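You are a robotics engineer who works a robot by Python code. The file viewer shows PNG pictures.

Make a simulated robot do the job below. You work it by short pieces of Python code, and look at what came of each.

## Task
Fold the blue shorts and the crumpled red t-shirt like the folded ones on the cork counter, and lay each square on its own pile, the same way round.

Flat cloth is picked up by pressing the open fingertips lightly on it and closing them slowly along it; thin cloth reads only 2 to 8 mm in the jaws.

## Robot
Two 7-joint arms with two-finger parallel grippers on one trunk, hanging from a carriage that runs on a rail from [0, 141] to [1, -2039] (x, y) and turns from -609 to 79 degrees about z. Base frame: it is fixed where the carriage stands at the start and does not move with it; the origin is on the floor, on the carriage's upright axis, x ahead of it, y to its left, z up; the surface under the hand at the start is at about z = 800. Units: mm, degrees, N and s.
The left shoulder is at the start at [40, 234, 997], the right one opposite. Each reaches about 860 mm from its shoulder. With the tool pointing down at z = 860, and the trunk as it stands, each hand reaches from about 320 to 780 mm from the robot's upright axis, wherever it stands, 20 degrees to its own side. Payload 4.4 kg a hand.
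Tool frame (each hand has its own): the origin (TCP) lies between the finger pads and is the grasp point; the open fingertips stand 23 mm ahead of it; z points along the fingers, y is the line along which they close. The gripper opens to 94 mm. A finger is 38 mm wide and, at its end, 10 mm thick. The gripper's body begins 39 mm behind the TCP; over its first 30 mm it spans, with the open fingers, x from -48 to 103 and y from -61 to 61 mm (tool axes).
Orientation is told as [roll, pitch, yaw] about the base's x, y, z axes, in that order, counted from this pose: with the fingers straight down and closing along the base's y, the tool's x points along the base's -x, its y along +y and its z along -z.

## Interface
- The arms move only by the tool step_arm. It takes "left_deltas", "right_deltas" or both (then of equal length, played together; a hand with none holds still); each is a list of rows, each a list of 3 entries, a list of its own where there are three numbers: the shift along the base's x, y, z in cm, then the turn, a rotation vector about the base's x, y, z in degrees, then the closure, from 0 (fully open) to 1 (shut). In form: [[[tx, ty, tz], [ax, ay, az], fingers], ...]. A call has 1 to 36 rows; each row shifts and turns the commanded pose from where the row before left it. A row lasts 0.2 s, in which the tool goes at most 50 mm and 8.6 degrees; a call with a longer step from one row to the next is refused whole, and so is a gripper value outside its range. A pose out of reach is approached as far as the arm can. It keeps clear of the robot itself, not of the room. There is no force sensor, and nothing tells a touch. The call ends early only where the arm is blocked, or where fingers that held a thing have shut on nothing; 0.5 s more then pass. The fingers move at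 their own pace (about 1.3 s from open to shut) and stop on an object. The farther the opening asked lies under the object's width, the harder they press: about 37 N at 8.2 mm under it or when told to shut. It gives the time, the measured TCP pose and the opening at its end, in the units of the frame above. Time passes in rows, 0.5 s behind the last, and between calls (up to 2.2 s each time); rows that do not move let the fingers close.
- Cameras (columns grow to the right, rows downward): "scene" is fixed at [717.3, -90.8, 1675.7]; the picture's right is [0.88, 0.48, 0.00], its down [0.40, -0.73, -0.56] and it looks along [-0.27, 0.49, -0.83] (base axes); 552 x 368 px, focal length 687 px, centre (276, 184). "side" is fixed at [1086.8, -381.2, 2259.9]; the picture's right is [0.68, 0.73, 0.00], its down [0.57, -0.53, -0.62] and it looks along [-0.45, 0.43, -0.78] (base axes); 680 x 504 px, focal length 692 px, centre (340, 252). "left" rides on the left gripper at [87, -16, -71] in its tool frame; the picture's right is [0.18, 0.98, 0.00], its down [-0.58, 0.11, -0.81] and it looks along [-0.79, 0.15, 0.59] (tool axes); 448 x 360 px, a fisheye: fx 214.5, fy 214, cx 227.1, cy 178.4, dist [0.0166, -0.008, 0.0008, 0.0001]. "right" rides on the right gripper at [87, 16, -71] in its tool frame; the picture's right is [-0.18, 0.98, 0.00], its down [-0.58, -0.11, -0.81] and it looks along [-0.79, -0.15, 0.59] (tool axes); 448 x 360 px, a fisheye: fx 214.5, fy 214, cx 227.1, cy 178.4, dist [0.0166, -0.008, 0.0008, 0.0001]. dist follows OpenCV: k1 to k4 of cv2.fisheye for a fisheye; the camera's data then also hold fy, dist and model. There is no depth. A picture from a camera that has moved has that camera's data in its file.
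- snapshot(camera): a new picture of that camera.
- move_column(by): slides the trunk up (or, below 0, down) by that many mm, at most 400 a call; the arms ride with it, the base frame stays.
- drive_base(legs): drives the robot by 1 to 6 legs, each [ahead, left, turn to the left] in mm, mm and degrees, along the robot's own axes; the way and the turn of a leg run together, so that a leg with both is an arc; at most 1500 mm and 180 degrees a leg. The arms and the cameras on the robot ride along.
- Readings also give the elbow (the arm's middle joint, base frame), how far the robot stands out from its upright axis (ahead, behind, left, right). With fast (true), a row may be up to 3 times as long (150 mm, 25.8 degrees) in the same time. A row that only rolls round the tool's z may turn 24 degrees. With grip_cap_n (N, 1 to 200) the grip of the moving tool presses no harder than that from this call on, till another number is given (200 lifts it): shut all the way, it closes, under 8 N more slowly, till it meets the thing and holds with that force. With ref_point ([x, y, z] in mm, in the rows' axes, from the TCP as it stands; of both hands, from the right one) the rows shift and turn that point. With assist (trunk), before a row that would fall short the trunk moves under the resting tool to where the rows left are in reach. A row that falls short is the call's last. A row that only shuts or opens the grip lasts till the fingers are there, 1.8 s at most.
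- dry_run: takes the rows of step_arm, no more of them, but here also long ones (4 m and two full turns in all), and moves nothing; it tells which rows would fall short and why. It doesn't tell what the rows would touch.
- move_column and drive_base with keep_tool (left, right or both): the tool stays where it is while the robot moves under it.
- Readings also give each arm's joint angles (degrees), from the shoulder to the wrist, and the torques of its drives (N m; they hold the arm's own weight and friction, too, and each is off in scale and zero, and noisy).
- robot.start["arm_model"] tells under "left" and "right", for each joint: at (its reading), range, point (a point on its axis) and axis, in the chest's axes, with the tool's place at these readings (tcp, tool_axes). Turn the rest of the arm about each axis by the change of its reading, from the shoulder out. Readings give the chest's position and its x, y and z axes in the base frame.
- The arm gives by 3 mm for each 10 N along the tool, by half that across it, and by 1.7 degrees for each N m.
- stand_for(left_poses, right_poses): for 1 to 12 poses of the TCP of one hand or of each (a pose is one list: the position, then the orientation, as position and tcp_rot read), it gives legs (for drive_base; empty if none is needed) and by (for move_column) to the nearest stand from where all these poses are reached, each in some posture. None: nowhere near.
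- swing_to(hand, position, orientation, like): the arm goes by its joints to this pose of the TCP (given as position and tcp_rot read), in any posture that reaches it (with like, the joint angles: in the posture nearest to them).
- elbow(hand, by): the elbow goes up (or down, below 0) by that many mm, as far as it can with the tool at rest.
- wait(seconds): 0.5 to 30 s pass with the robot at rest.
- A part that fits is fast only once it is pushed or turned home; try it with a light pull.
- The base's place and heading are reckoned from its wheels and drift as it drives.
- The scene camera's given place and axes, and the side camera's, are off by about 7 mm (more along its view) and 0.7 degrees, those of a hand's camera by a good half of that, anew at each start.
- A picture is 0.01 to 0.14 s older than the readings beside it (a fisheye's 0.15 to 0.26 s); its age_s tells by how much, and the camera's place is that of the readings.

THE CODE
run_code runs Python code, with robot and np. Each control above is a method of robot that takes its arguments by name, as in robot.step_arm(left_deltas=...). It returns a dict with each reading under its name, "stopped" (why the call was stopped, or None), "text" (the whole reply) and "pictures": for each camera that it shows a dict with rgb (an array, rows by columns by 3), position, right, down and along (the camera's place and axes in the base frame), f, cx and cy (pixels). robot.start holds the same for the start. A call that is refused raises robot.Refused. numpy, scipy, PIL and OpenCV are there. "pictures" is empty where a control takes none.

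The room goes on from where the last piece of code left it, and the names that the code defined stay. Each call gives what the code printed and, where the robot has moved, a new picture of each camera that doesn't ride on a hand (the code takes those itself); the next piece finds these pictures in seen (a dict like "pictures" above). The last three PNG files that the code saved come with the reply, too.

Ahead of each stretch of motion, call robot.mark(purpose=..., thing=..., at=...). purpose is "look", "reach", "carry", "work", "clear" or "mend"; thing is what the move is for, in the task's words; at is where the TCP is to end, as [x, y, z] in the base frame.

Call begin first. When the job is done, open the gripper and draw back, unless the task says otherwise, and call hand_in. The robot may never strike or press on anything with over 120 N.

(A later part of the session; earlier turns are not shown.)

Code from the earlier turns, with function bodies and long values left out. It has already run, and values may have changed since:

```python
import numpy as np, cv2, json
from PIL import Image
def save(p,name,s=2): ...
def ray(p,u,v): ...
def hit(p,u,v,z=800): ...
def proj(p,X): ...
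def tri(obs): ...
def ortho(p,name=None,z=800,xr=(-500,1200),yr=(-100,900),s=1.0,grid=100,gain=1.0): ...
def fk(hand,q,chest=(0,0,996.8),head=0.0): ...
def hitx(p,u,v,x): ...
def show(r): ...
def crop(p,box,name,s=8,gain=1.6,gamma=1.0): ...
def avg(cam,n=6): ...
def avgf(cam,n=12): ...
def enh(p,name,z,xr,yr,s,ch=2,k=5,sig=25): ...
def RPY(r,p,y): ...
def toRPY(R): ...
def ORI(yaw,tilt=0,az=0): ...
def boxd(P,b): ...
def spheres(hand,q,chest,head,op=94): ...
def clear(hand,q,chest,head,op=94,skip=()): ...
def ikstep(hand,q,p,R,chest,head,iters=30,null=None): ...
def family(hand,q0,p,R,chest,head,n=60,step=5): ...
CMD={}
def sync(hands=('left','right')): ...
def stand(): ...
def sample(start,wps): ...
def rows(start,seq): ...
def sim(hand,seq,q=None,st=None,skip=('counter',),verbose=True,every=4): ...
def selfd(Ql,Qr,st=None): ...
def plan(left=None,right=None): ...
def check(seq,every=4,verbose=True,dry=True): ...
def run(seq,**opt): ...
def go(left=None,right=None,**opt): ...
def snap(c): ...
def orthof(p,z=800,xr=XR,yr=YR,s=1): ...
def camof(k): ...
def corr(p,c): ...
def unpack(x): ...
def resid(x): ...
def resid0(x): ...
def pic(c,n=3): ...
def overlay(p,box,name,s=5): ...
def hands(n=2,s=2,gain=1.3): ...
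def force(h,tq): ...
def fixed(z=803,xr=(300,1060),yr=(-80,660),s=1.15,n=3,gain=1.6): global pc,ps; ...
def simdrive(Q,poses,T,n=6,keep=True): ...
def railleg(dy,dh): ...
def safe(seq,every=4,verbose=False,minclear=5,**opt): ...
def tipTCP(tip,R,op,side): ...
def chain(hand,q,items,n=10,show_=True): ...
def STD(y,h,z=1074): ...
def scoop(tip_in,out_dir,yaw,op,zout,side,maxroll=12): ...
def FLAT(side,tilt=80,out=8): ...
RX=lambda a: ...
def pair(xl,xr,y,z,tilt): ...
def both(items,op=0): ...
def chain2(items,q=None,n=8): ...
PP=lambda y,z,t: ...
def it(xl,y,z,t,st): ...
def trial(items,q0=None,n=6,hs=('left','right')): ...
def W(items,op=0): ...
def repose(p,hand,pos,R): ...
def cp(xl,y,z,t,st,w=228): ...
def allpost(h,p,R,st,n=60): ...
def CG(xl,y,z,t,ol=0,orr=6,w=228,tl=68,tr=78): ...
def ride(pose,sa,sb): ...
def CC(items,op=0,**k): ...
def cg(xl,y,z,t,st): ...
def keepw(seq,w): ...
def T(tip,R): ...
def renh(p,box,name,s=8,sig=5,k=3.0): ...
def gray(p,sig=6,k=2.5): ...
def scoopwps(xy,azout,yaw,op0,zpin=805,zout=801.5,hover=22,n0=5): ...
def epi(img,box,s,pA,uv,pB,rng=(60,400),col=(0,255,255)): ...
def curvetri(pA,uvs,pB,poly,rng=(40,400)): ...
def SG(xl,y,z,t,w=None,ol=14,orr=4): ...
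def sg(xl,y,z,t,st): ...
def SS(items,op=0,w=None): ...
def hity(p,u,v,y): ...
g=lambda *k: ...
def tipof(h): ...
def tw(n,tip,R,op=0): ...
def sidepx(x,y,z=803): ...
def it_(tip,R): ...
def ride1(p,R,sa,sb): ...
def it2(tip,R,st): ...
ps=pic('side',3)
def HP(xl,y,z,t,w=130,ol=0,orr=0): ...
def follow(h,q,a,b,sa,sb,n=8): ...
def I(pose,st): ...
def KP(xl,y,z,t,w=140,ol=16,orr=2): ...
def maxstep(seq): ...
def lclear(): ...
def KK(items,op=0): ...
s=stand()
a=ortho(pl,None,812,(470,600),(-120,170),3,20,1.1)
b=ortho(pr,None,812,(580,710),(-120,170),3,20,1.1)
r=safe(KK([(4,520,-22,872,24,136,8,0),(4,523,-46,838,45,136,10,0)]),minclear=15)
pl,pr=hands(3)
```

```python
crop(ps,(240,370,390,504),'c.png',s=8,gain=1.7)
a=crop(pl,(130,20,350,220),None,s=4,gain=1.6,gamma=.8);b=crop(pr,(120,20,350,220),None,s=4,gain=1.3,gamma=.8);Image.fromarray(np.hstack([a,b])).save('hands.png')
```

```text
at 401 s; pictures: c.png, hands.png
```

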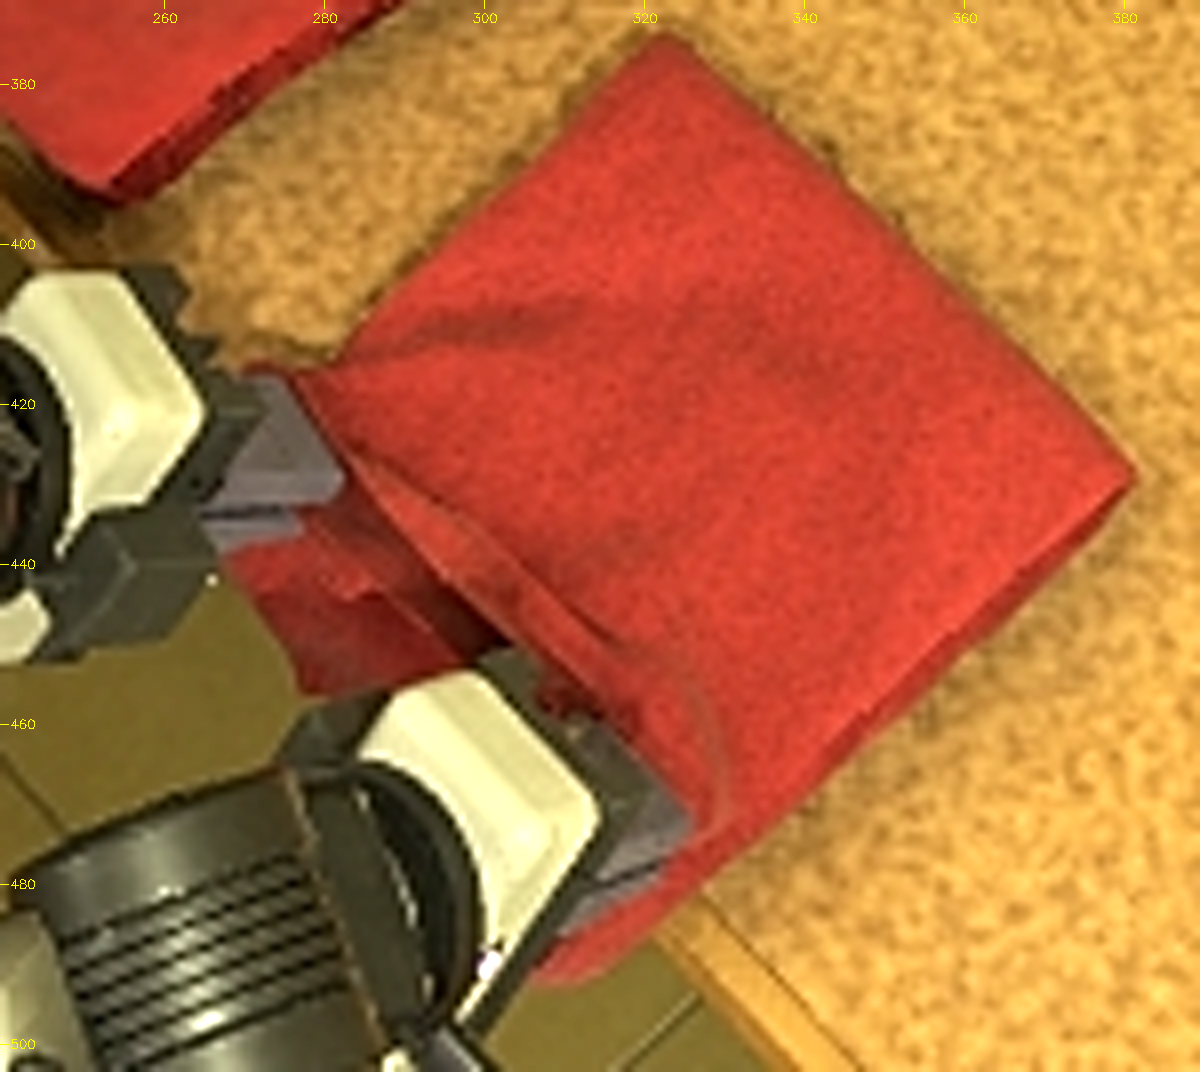

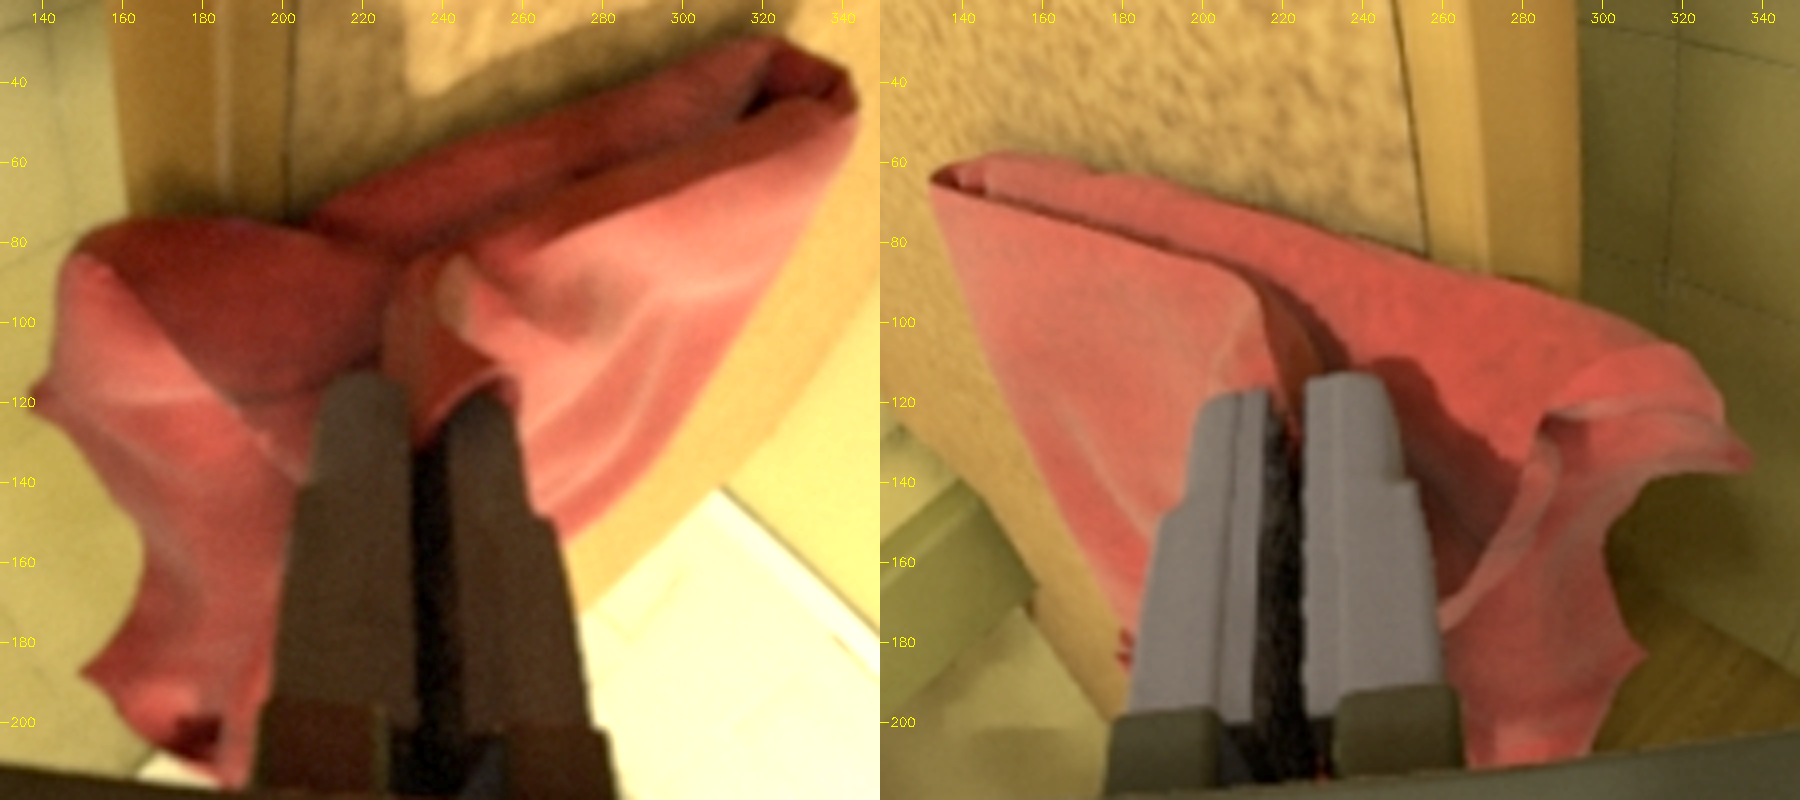

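```python
robot.mark(purpose='work',thing='red t-shirt',at=[660,-78,850])
sq=KK([(3,523,-61,836,50,137,11,0),(1,523,-62,836,50,137,11,0)])
r=safe(sq,minclear=15)
robot.mark(purpose='clear',thing='red t-shirt',at=[661,-126,835])
sq=KK([(3,523,-64,837,52,137,12,0,22),(5,521,-104,826,66,141,16,2,62)])
r=safe(sq,minclear=15)
fixed(z=820,xr=(400,780),yr=(-160,200),s=2.2);pl,pr=pic('left',3),pic('right',3)
a=crop(pl,(130,0,350,220),None,s=4,gain=1.5,gamma=.8);b=crop(pr,(120,0,350,220),None,s=4,gain=1.3,gamma=.8);Image.fromarray(np.hstack([a,b])).save('hands.png')
```

```text
left max step 7.1 turn 1.7
right max step 7.1 turn 1.7
left worst ((75, 'redpile', 'cam'), 0)
right worst ((135, 'pot', 'sh'), 0)
arm-arm (44, 0, 'bodyb', 'bodyb')
every row is in reach
t 401.9 stopped None
left [519.  -79.3 850.9] [ 50.2  -3.3 -10.6] open 3.4 q [  82.  -12. -107.   67.   47. -102.   39.] elbow [252.0, 1.0, 1051.0]
right [659.2 -78.4 851.1] [-4.980e+01 -1.000e-01 -1.799e+02] open 3.7 q [  68.   38.  -79.   75.   98.  -38. -122.] elbow [527.0, -498.0, 1000.0]
base [0.6, -330.3, 35.0] chest [0.0, -329.3, 1109.4]
left off cmd [ 0.1 -0.1  0.2] torq [20.51, -0.95, 6.81, -0.09, -0.73, -0.45, 0.02]
right off cmd [-0.8  1.2  0.3] torq [20.99, 2.25, 8.29, 0.93, 0.31, 0.7, -0.02]
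left max step 12.6 turn 2.9
right max step 12.7 turn 2.8
left worst ((84, 'redpile', 'cam'), 0)
right worst ((135, 'pot', 'sh'), 0)
arm-arm (46, 0, 'bodyb', 'bodyb')
every row is in reach
t 404.7 stopped None
left [ 515.2 -124.2  835.5] [ 66.   -0.5 -16.2] open 62.6 q [  81.  -21. -118.   63.   41. -107.   39.] elbow [263.0, -57.0, 1040.0]
right [ 662.2 -124.5  835.2] [ -65.9    0.  -178. ] open 61.9 q [  52.   42.  -62.   77.  116.  -33. -149.] elbow [500.0, -550.0, 942.0]
base [0.6, -330.3, 35.0] chest [0.0, -329.3, 1109.8]
left off cmd [ 0.1 -0.   0.2] torq [18.64, -1.8, 5.89, -1.01, -0.74, -0.56, 0.07]
right off cmd [-0.5  0.5 -0.2] torq [18.22, 4.76, 7.81, 2.74, 0.57, 0.45, 0.0]
at 405 s; pictures: scene, side, o1.png, hands.png
```

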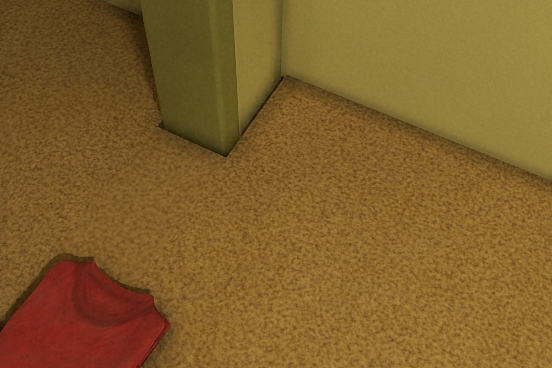

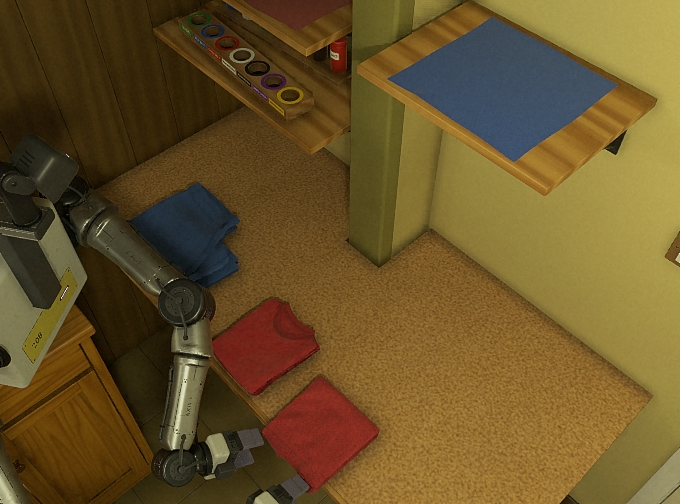

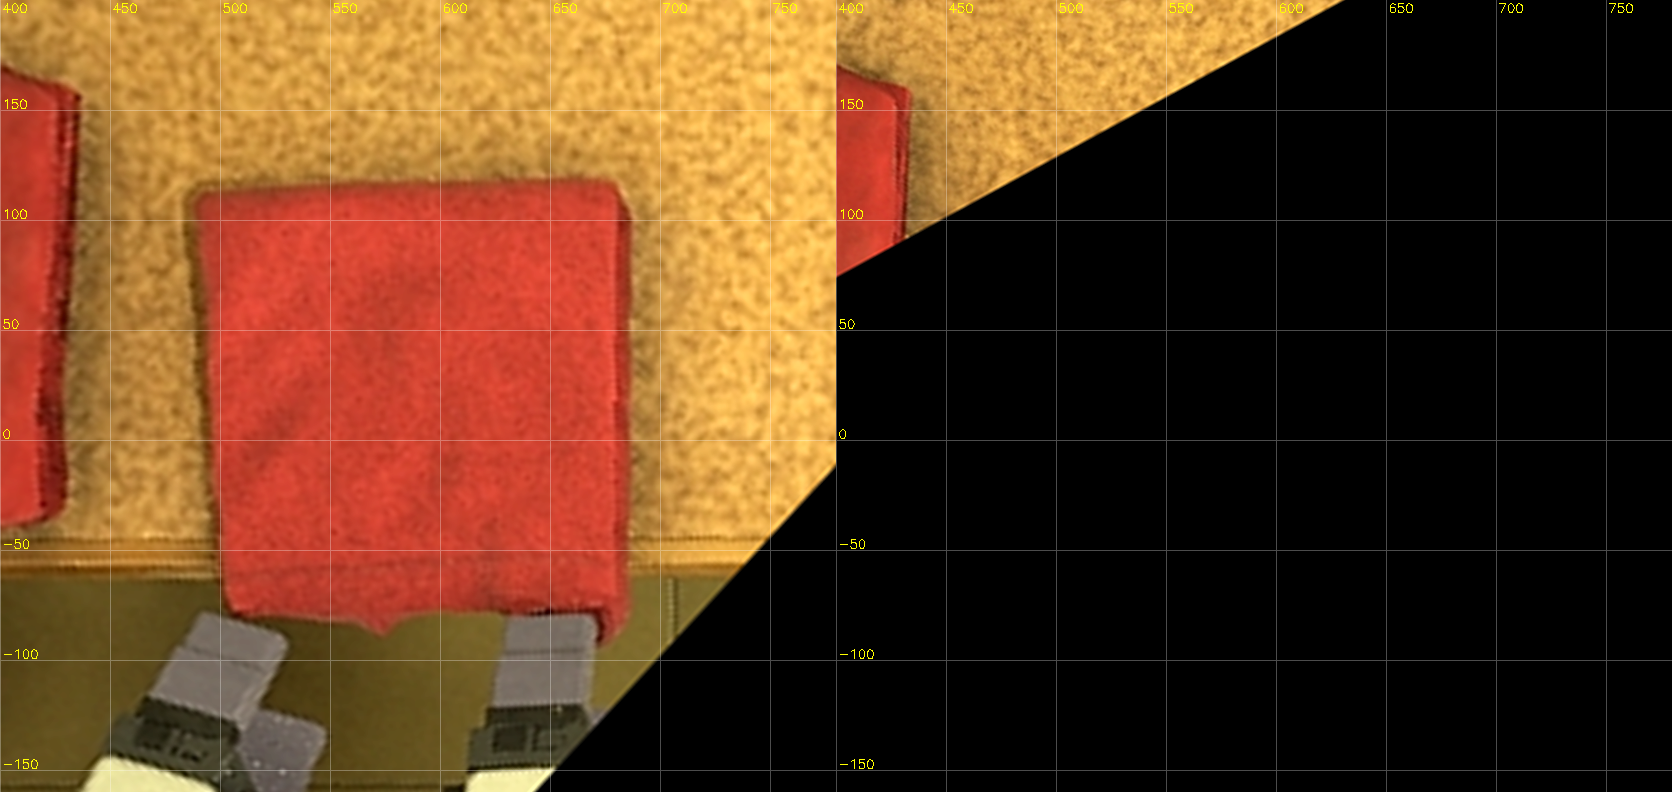

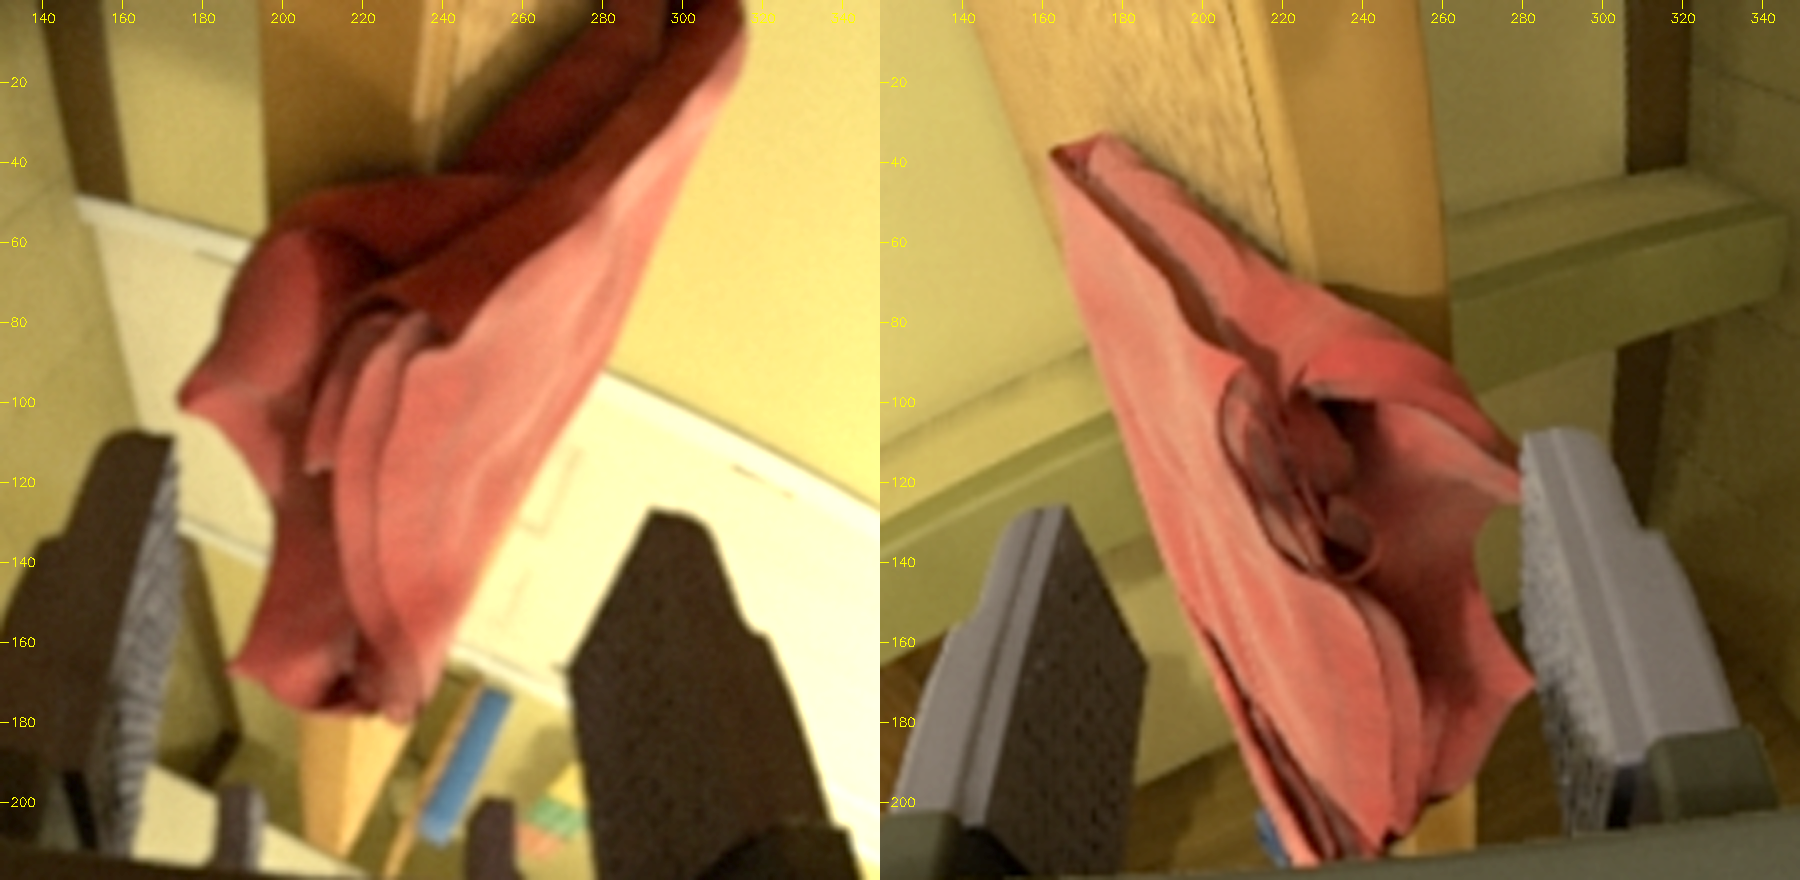

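```python
print('L tip',tri([(pl,174,100),(pr,283,171)]));print('R tip',tri([(pl,187,167),(pr,280,125)]))
def onx(p,u,v,x):
    d=ray(p,u,v);return (p['position']+d*(x-p['position'][0])/d[0]).round()
for uv in [(215,45),(200,52),(190,66),(185,85),(174,100),(205,57),(225,75),(232,78),(240,86),(207,116)]: print('L',uv,[onx(pl,*uv,x) for x in (505,525,545)])
for uv in [(235,74),(255,87),(270,103),(280,125),(224,96),(244,100),(208,90),(238,143)]: print('R',uv,[onx(pr,*uv,x) for x in (680,660,640)])
print('edge L',hity(pl,234,20,-50).round(),hity(pl,195,20,-50).round(), hit(pl,234,20,800).round(),'R',hit(pr,224,50,800).round(),hit(pr,216,50,800).round())
```

```text
L tip (array([548.1, -75.9, 763.6]), [1.4, 1.4])
R tip (array([637.7, -91.3, 778.2]), [0.4, 0.4])
L (215, 45) [array([505., -45., 786.]), array([525., -18., 772.]), array([545.,   9., 758.])]
L (200, 52) [array([505., -58., 781.]), array([525., -34., 766.]), array([545., -10., 752.])]
L (190, 66) [array([505., -75., 784.]), array([525., -55., 769.]), array([545., -34., 755.])]
L (185, 85) [array([505., -92., 791.]), array([525., -75., 778.]), array([545., -58., 765.])]
L (174, 100) [array([ 505., -105.,  792.]), array([525., -91., 779.]), array([545., -77., 767.])]
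L (205, 57) [array([505., -62., 787.]), array([525., -39., 774.]), array([545., -15., 760.])]
L (225, 75) [array([505., -73., 807.]), array([525., -52., 798.]), array([545., -31., 789.])]
L (232, 78) [array([505., -73., 812.]), array([525., -52., 804.]), array([545., -31., 797.])]
L (240, 86) [array([505., -77., 819.]), array([525., -57., 813.]), array([545., -37., 807.])]
L (207, 116) [array([ 505., -107.,  814.]), array([525., -93., 806.]), array([545., -80., 798.])]
R (235, 74) [array([680., -69., 800.]), array([660., -33., 786.]), array([640.,   2., 772.])]
R (255, 87) [array([680., -92., 798.]), array([660., -63., 783.]), array([640., -35., 769.])]
R (270, 103) [array([ 680., -112.,  799.]), array([660., -88., 785.]), array([640., -65., 771.])]
R (280, 125) [array([ 680., -130.,  805.]), array([ 660., -111.,  793.]), array([640., -93., 780.])]
R (224, 96) [array([680., -90., 818.]), array([660., -60., 809.]), array([640., -31., 800.])]
R (244, 100) [array([ 680., -101.,  810.]), array([660., -74., 799.]), array([640., -48., 788.])]
R (208, 90) [array([680., -76., 823.]), array([660., -43., 816.]), array([640., -10., 808.])]
R (238, 143) [array([ 680., -130.,  828.]), array([ 660., -111.,  822.]), array([640., -93., 816.])]
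edge L [478. -50. 800.] [485. -50. 772.] [478. -50. 800.] R [695. -56. 800.] [690. -38. 800.]
at 405 s; pictures: none, as the robot has not moved
```

```python
def LT(n,y,z,op,t,xl=520,w=142,ol=16,orr=2,cmd=None):
    c=np.radians(t);return (n,xl,y+op/2*np.cos(c),z+op/2*np.sin(c),t,w,ol,orr,op if cmd is None else cmd)
robot.mark(purpose='reach',thing='red t-shirt',at=[662,-70,808])
sq=KK([LT(5,-112,764,90,73),LT(5,-60,757,94,76)])
r=safe(sq,minclear=15,verbose=True)
pl,pr=pic('left',3),pic('right',3)
a=crop(pl,(110,20,350,240),None,s=4,gain=1.5,gamma=.8);b=crop(pr,(100,20,340,240),None,s=4,gain=1.3,gamma=.8);Image.fromarray(np.hstack([a,b])).save('hands.png')
```

```text
left max step 13.8 turn 1.4
right max step 13.8 turn 1.4
  left 3 [ 514. -121.  817.] [  75.  -22. -117.   58.   31. -110.   35.] el [ 257.  -67. 1007.] err 0 0 [(93, 'redpile', 'elbow'), (131, 'bluepile', 'elbow')]
  left 7 [514. -89. 810.] [  74.  -19. -118.   59.   27. -109.   34.] el [ 252.  -49. 1000.] err 0 0 [(82, 'redpile', 'cam'), (120, 'bluepile', 'elbow')]
  left 9 [514. -70. 808.] [  74.  -17. -118.   59.   27. -109.   34.] el [ 250.  -37. 1001.] err 0 0 [(63, 'redpile', 'cam'), (119, 'bluepile', 'elbow')]
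left worst ((63, 'redpile', 'cam'), 9)
  right 3 [ 663. -122.  817.] [  47.   39.  -54.   73.  122.  -34. -161.] el [ 484. -542.  913.] err 0 0 [(135, 'pot', 'sh'), (200, 'cab', 'sh')]
  right 7 [663. -90. 809.] [  46.   33.  -52.   67.  124.  -35. -166.] el [ 477. -507.  898.] err 0 0 [(135, 'pot', 'sh'), (200, 'cab', 'sh')]
  right 9 [663. -71. 808.] [  47.   30.  -51.   64.  124.  -35. -168.] el [ 475. -488.  894.] err 0 0 [(135, 'pot', 'sh'), (200, 'cab', 'sh')]
right worst ((135, 'pot', 'sh'), 0)
arm-arm (60, 0, 'bodyb', 'bodyb')
every row is in reach
t 407.3 stopped None
left [513.5 -70.3 808.5] [ 75.7   2.  -16. ] open 93.3 q [  77.  -19. -124.   60.   34. -107.   38.] elbow [255.0, -42.0, 1016.0]
right [662.2 -70.1 807.9] [-7.590e+01  1.000e-01 -1.779e+02] open 93.7 q [  46.   30.  -49.   64.  122.  -36. -167.] elbow [472.0, -486.0, 890.0]
base [0.6, -330.4, 35.0] chest [0.1, -329.3, 1108.8]
left off cmd [-0.6 -0.2  0.2] torq [19.1, -3.03, 5.37, -1.39, -0.77, -0.69, 0.05]
right off cmd [-0.5  0.8 -0.3] torq [18.82, 4.44, 5.33, 4.66, 0.55, 0.32, 0.05]
at 407 s; pictures: scene, side, hands.png
```

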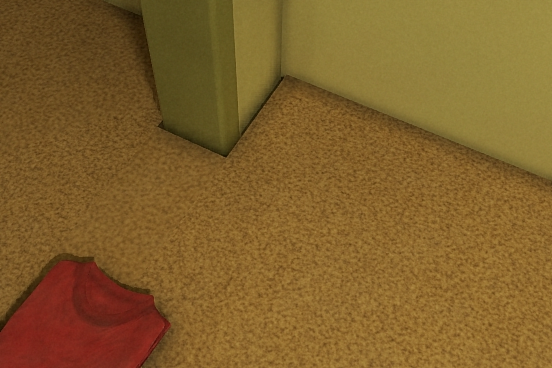

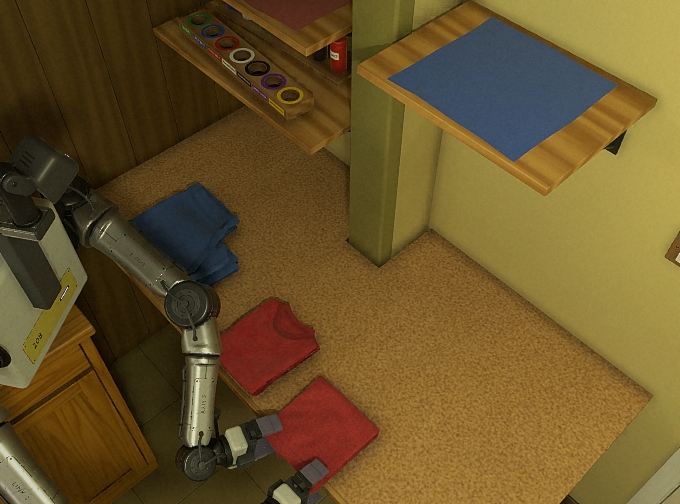

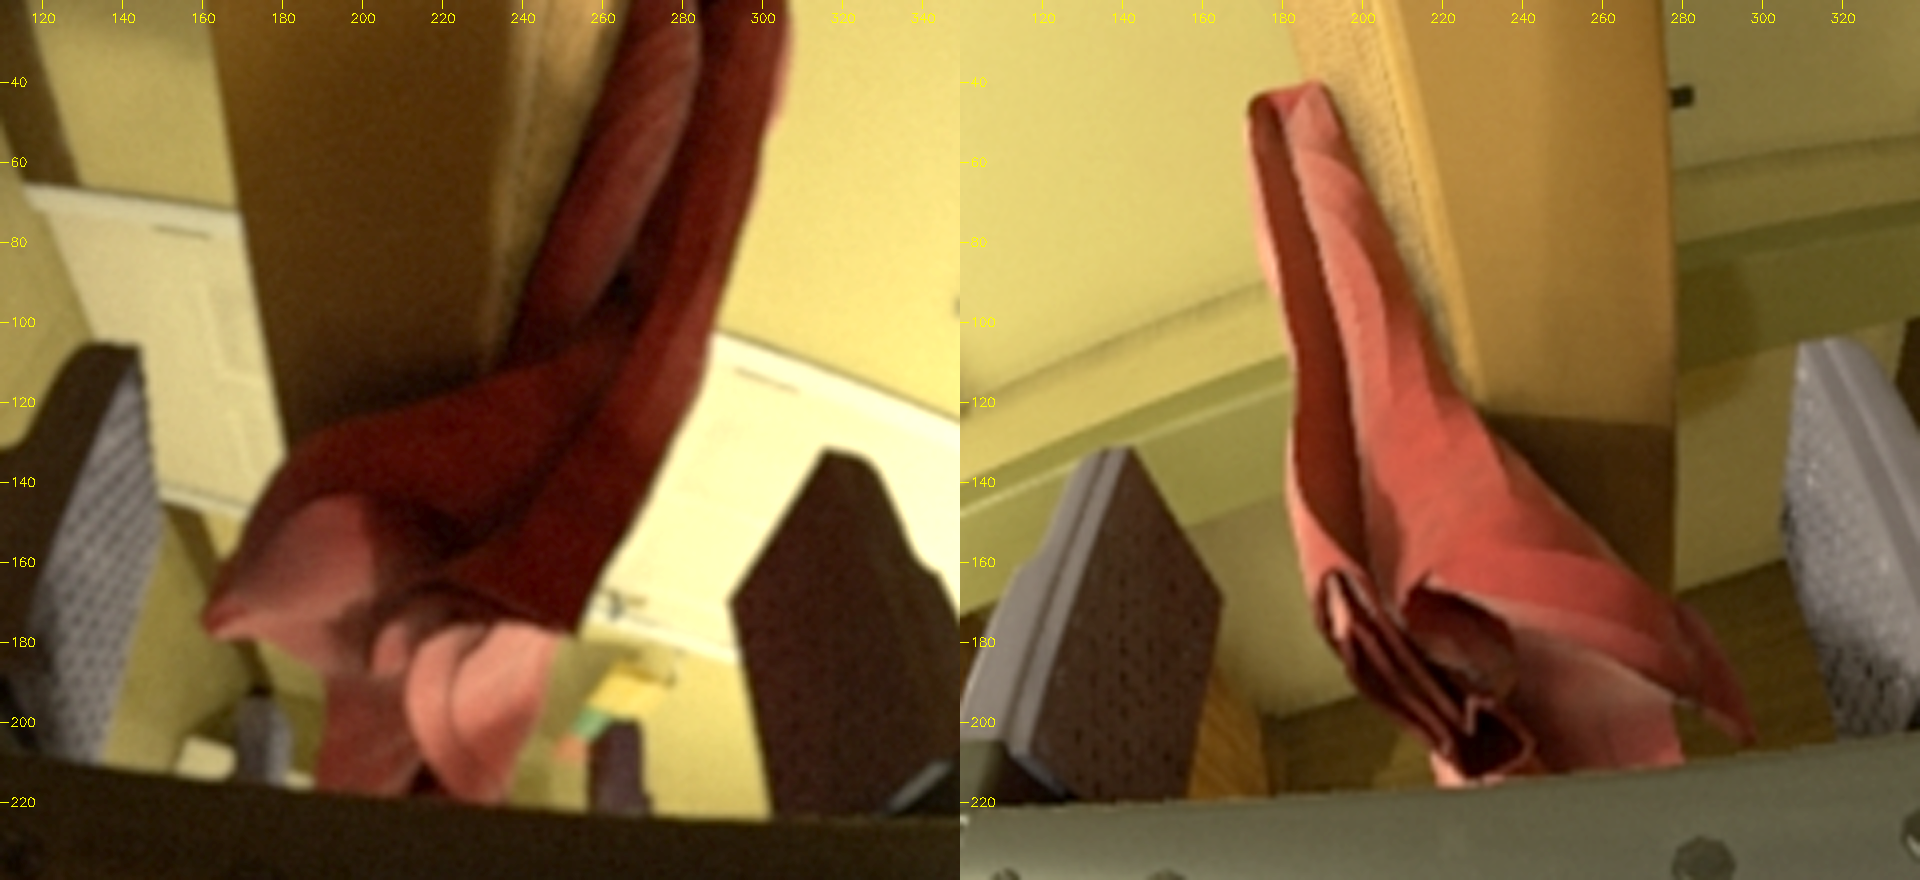

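```python
robot.mark(purpose='reach',thing='red t-shirt',at=[662,-66,836])
sq=KK([LT(3,-60,781,80,76),LT(3,-64,801,62,76),LT(2,-62,812,54,76),LT(4,-49,813,48,76)])
r=safe(sq,minclear=15)
pl,pr=pic('left',3),pic('right',3)
a=crop(pl,(110,20,350,240),None,s=4,gain=1.8,gamma=.7);b=crop(pr,(100,20,340,240),None,s=4,gain=1.3,gamma=.8);Image.fromarray(np.hstack([a,b])).save('hands.png')
```

```text
left max step 6.7 turn 0.0
right max step 6.7 turn 0.0
left worst ((59, 'redpile', 'cam'), 11)
right worst ((135, 'pot', 'sh'), 0)
arm-arm (61, 11, 'bodyb', 'bodyb')
every row is in reach
t 410.2 stopped None
left [514.2 -64.7 842.1] [ 76.    2.3 -16.1] open 48.5 q [  81.  -17. -121.   65.   34. -109.   36.] elbow [257.0, -27.0, 1039.0]
right [662.2 -64.6 841.8] [ -75.7    0.2 -178. ] open 48.5 q [  49.   31.  -51.   68.  118.  -34. -160.] elbow [482.0, -490.0, 904.0]
base [0.6, -330.3, 35.0] chest [0.0, -329.2, 1108.8]
left off cmd [ 0.1 -0.   0.1] torq [19.19, -2.04, 5.69, -1.58, -0.8, -0.66, 0.03]
right off cmd [-0.5  0.9 -0.1] torq [20.25, 4.47, 6.41, 4.41, 0.54, 0.44, 0.07]
at 410 s; pictures: scene, side, hands.png
```

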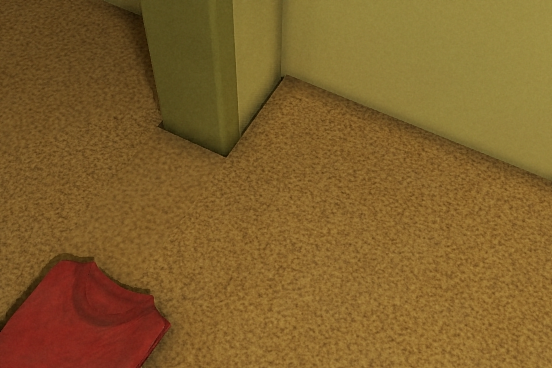

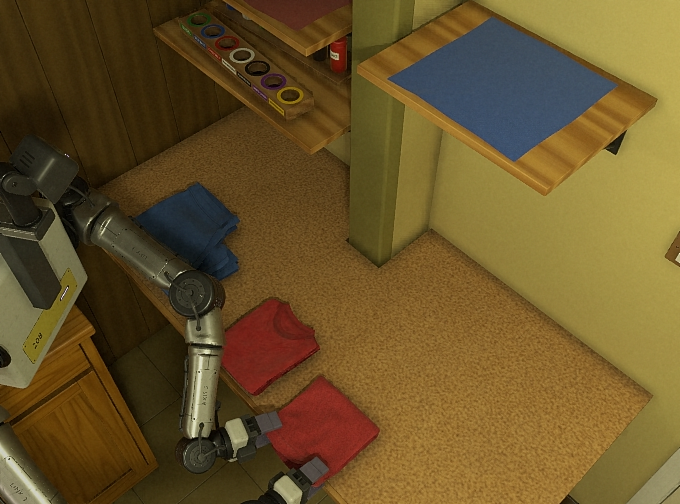

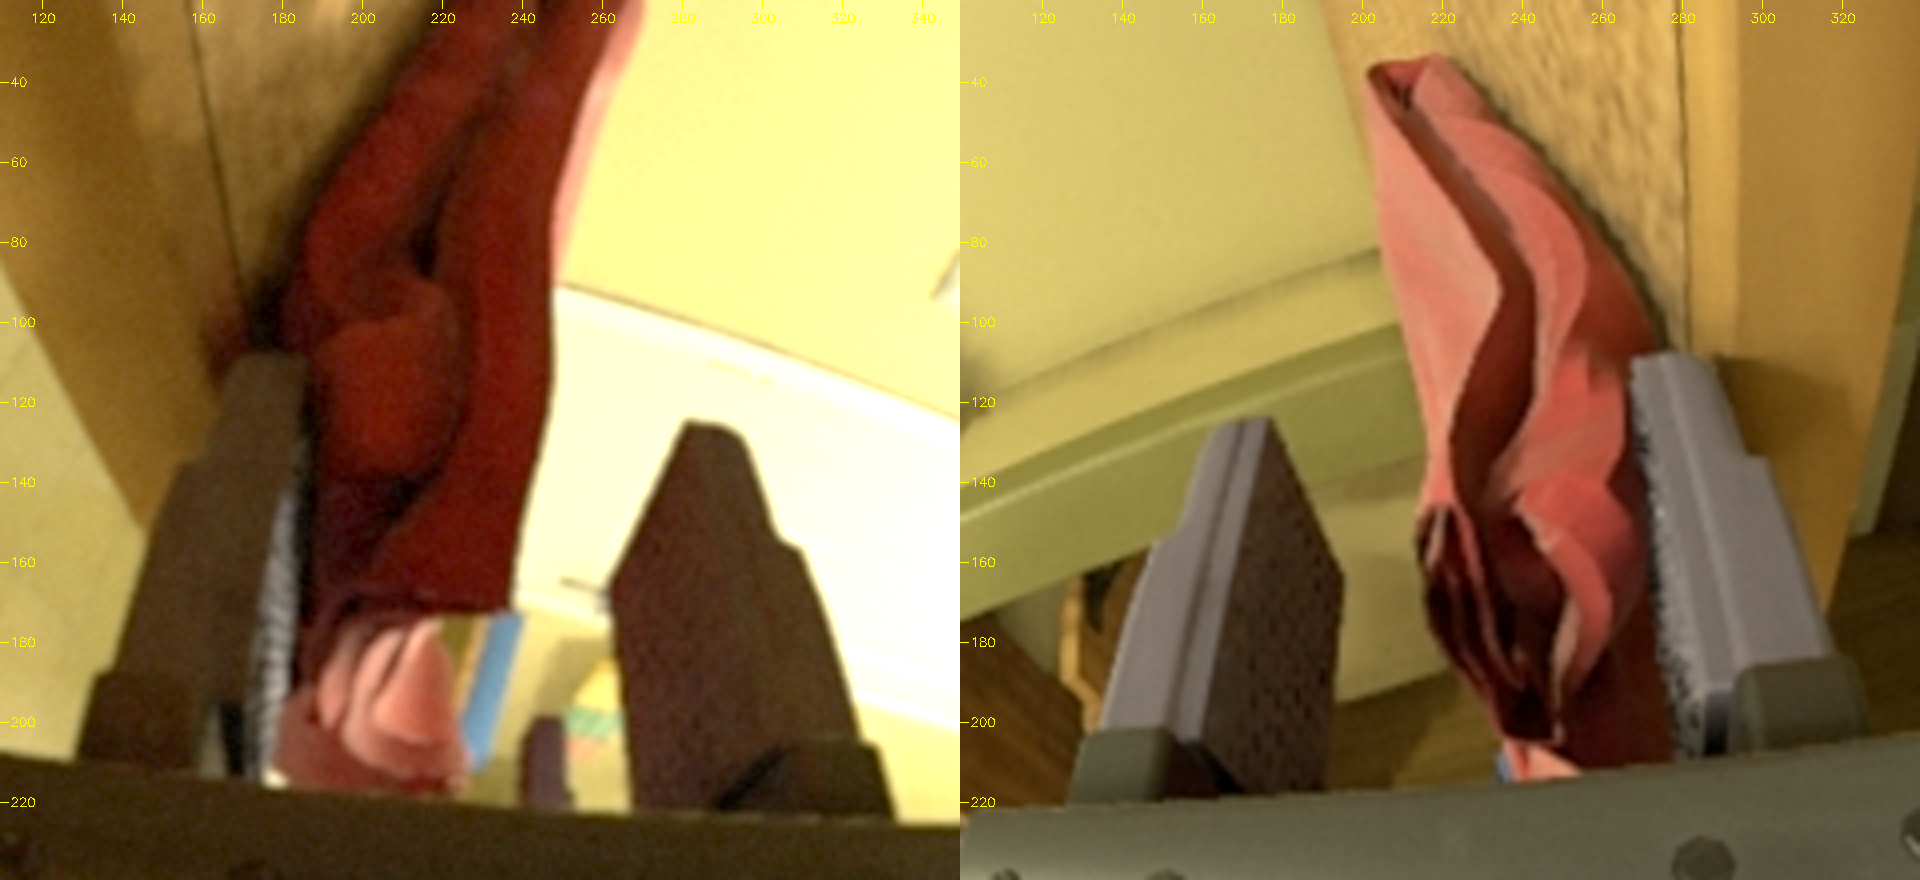

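```python
sq=KK([LT(2,-48,813,26,76),LT(2,-48,813,8,76,cmd=4),LT(1,-48,813,7,76,cmd=0),LT(2,-48,813,7,76,cmd=0)])
r=safe(sq,minclear=15)
pl,pr=pic('left',3),pic('right',3)
a=crop(pl,(110,20,350,240),None,s=4,gain=1.8,gamma=.7);b=crop(pr,(100,20,340,240),None,s=4,gain=1.3,gamma=.8);Image.fromarray(np.hstack([a,b])).save('hands.png')
ps=pic('side',4);pc=pic('scene',4)
a=ortho(ps,None,838,(200,500),(-80,230),3,20,1.5);b=ortho(pc,None,838,(200,500),(-80,230),3,20,1.7);Image.fromarray(np.hstack([a,b])).save('o1.png')
ortho(ps,'o2.png',820,(440,740),(-130,160),3,20,1.5);
```

```text
left max step 5.9 turn 0.0
right max step 5.9 turn 0.0
left worst ((59, 'redpile', 'cam'), 0)
right worst ((135, 'pot', 'sh'), 0)
arm-arm (61, 6, 'bodyb', 'bodyb')
every row is in reach
t 416.9 stopped None
left [513.9 -68.6 821.7] [ 76.    2.2 -16. ] open 7.3 q [  78.  -18. -122.   61.   33. -108.   37.] elbow [256.0, -36.0, 1023.0]
right [662.1 -68.8 822. ] [ -76.     0.3 -178. ] open 8.3 q [  47.   30.  -50.   66.  121.  -35. -165.] elbow [476.0, -489.0, 896.0]
base [0.6, -330.3, 35.0] chest [0.0, -329.3, 1110.1]
left off cmd [-0.2  0.1 -0.4] torq [19.22, -2.25, 5.49, -1.27, -0.76, -0.6, 0.0]
right off cmd [-0.6  0.7  0. ] torq [19.8, 3.61, 6.3, 4.04, 0.63, 0.36, 0.0]
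at 417 s; pictures: scene, side, hands.png, o1.png, o2.png
```

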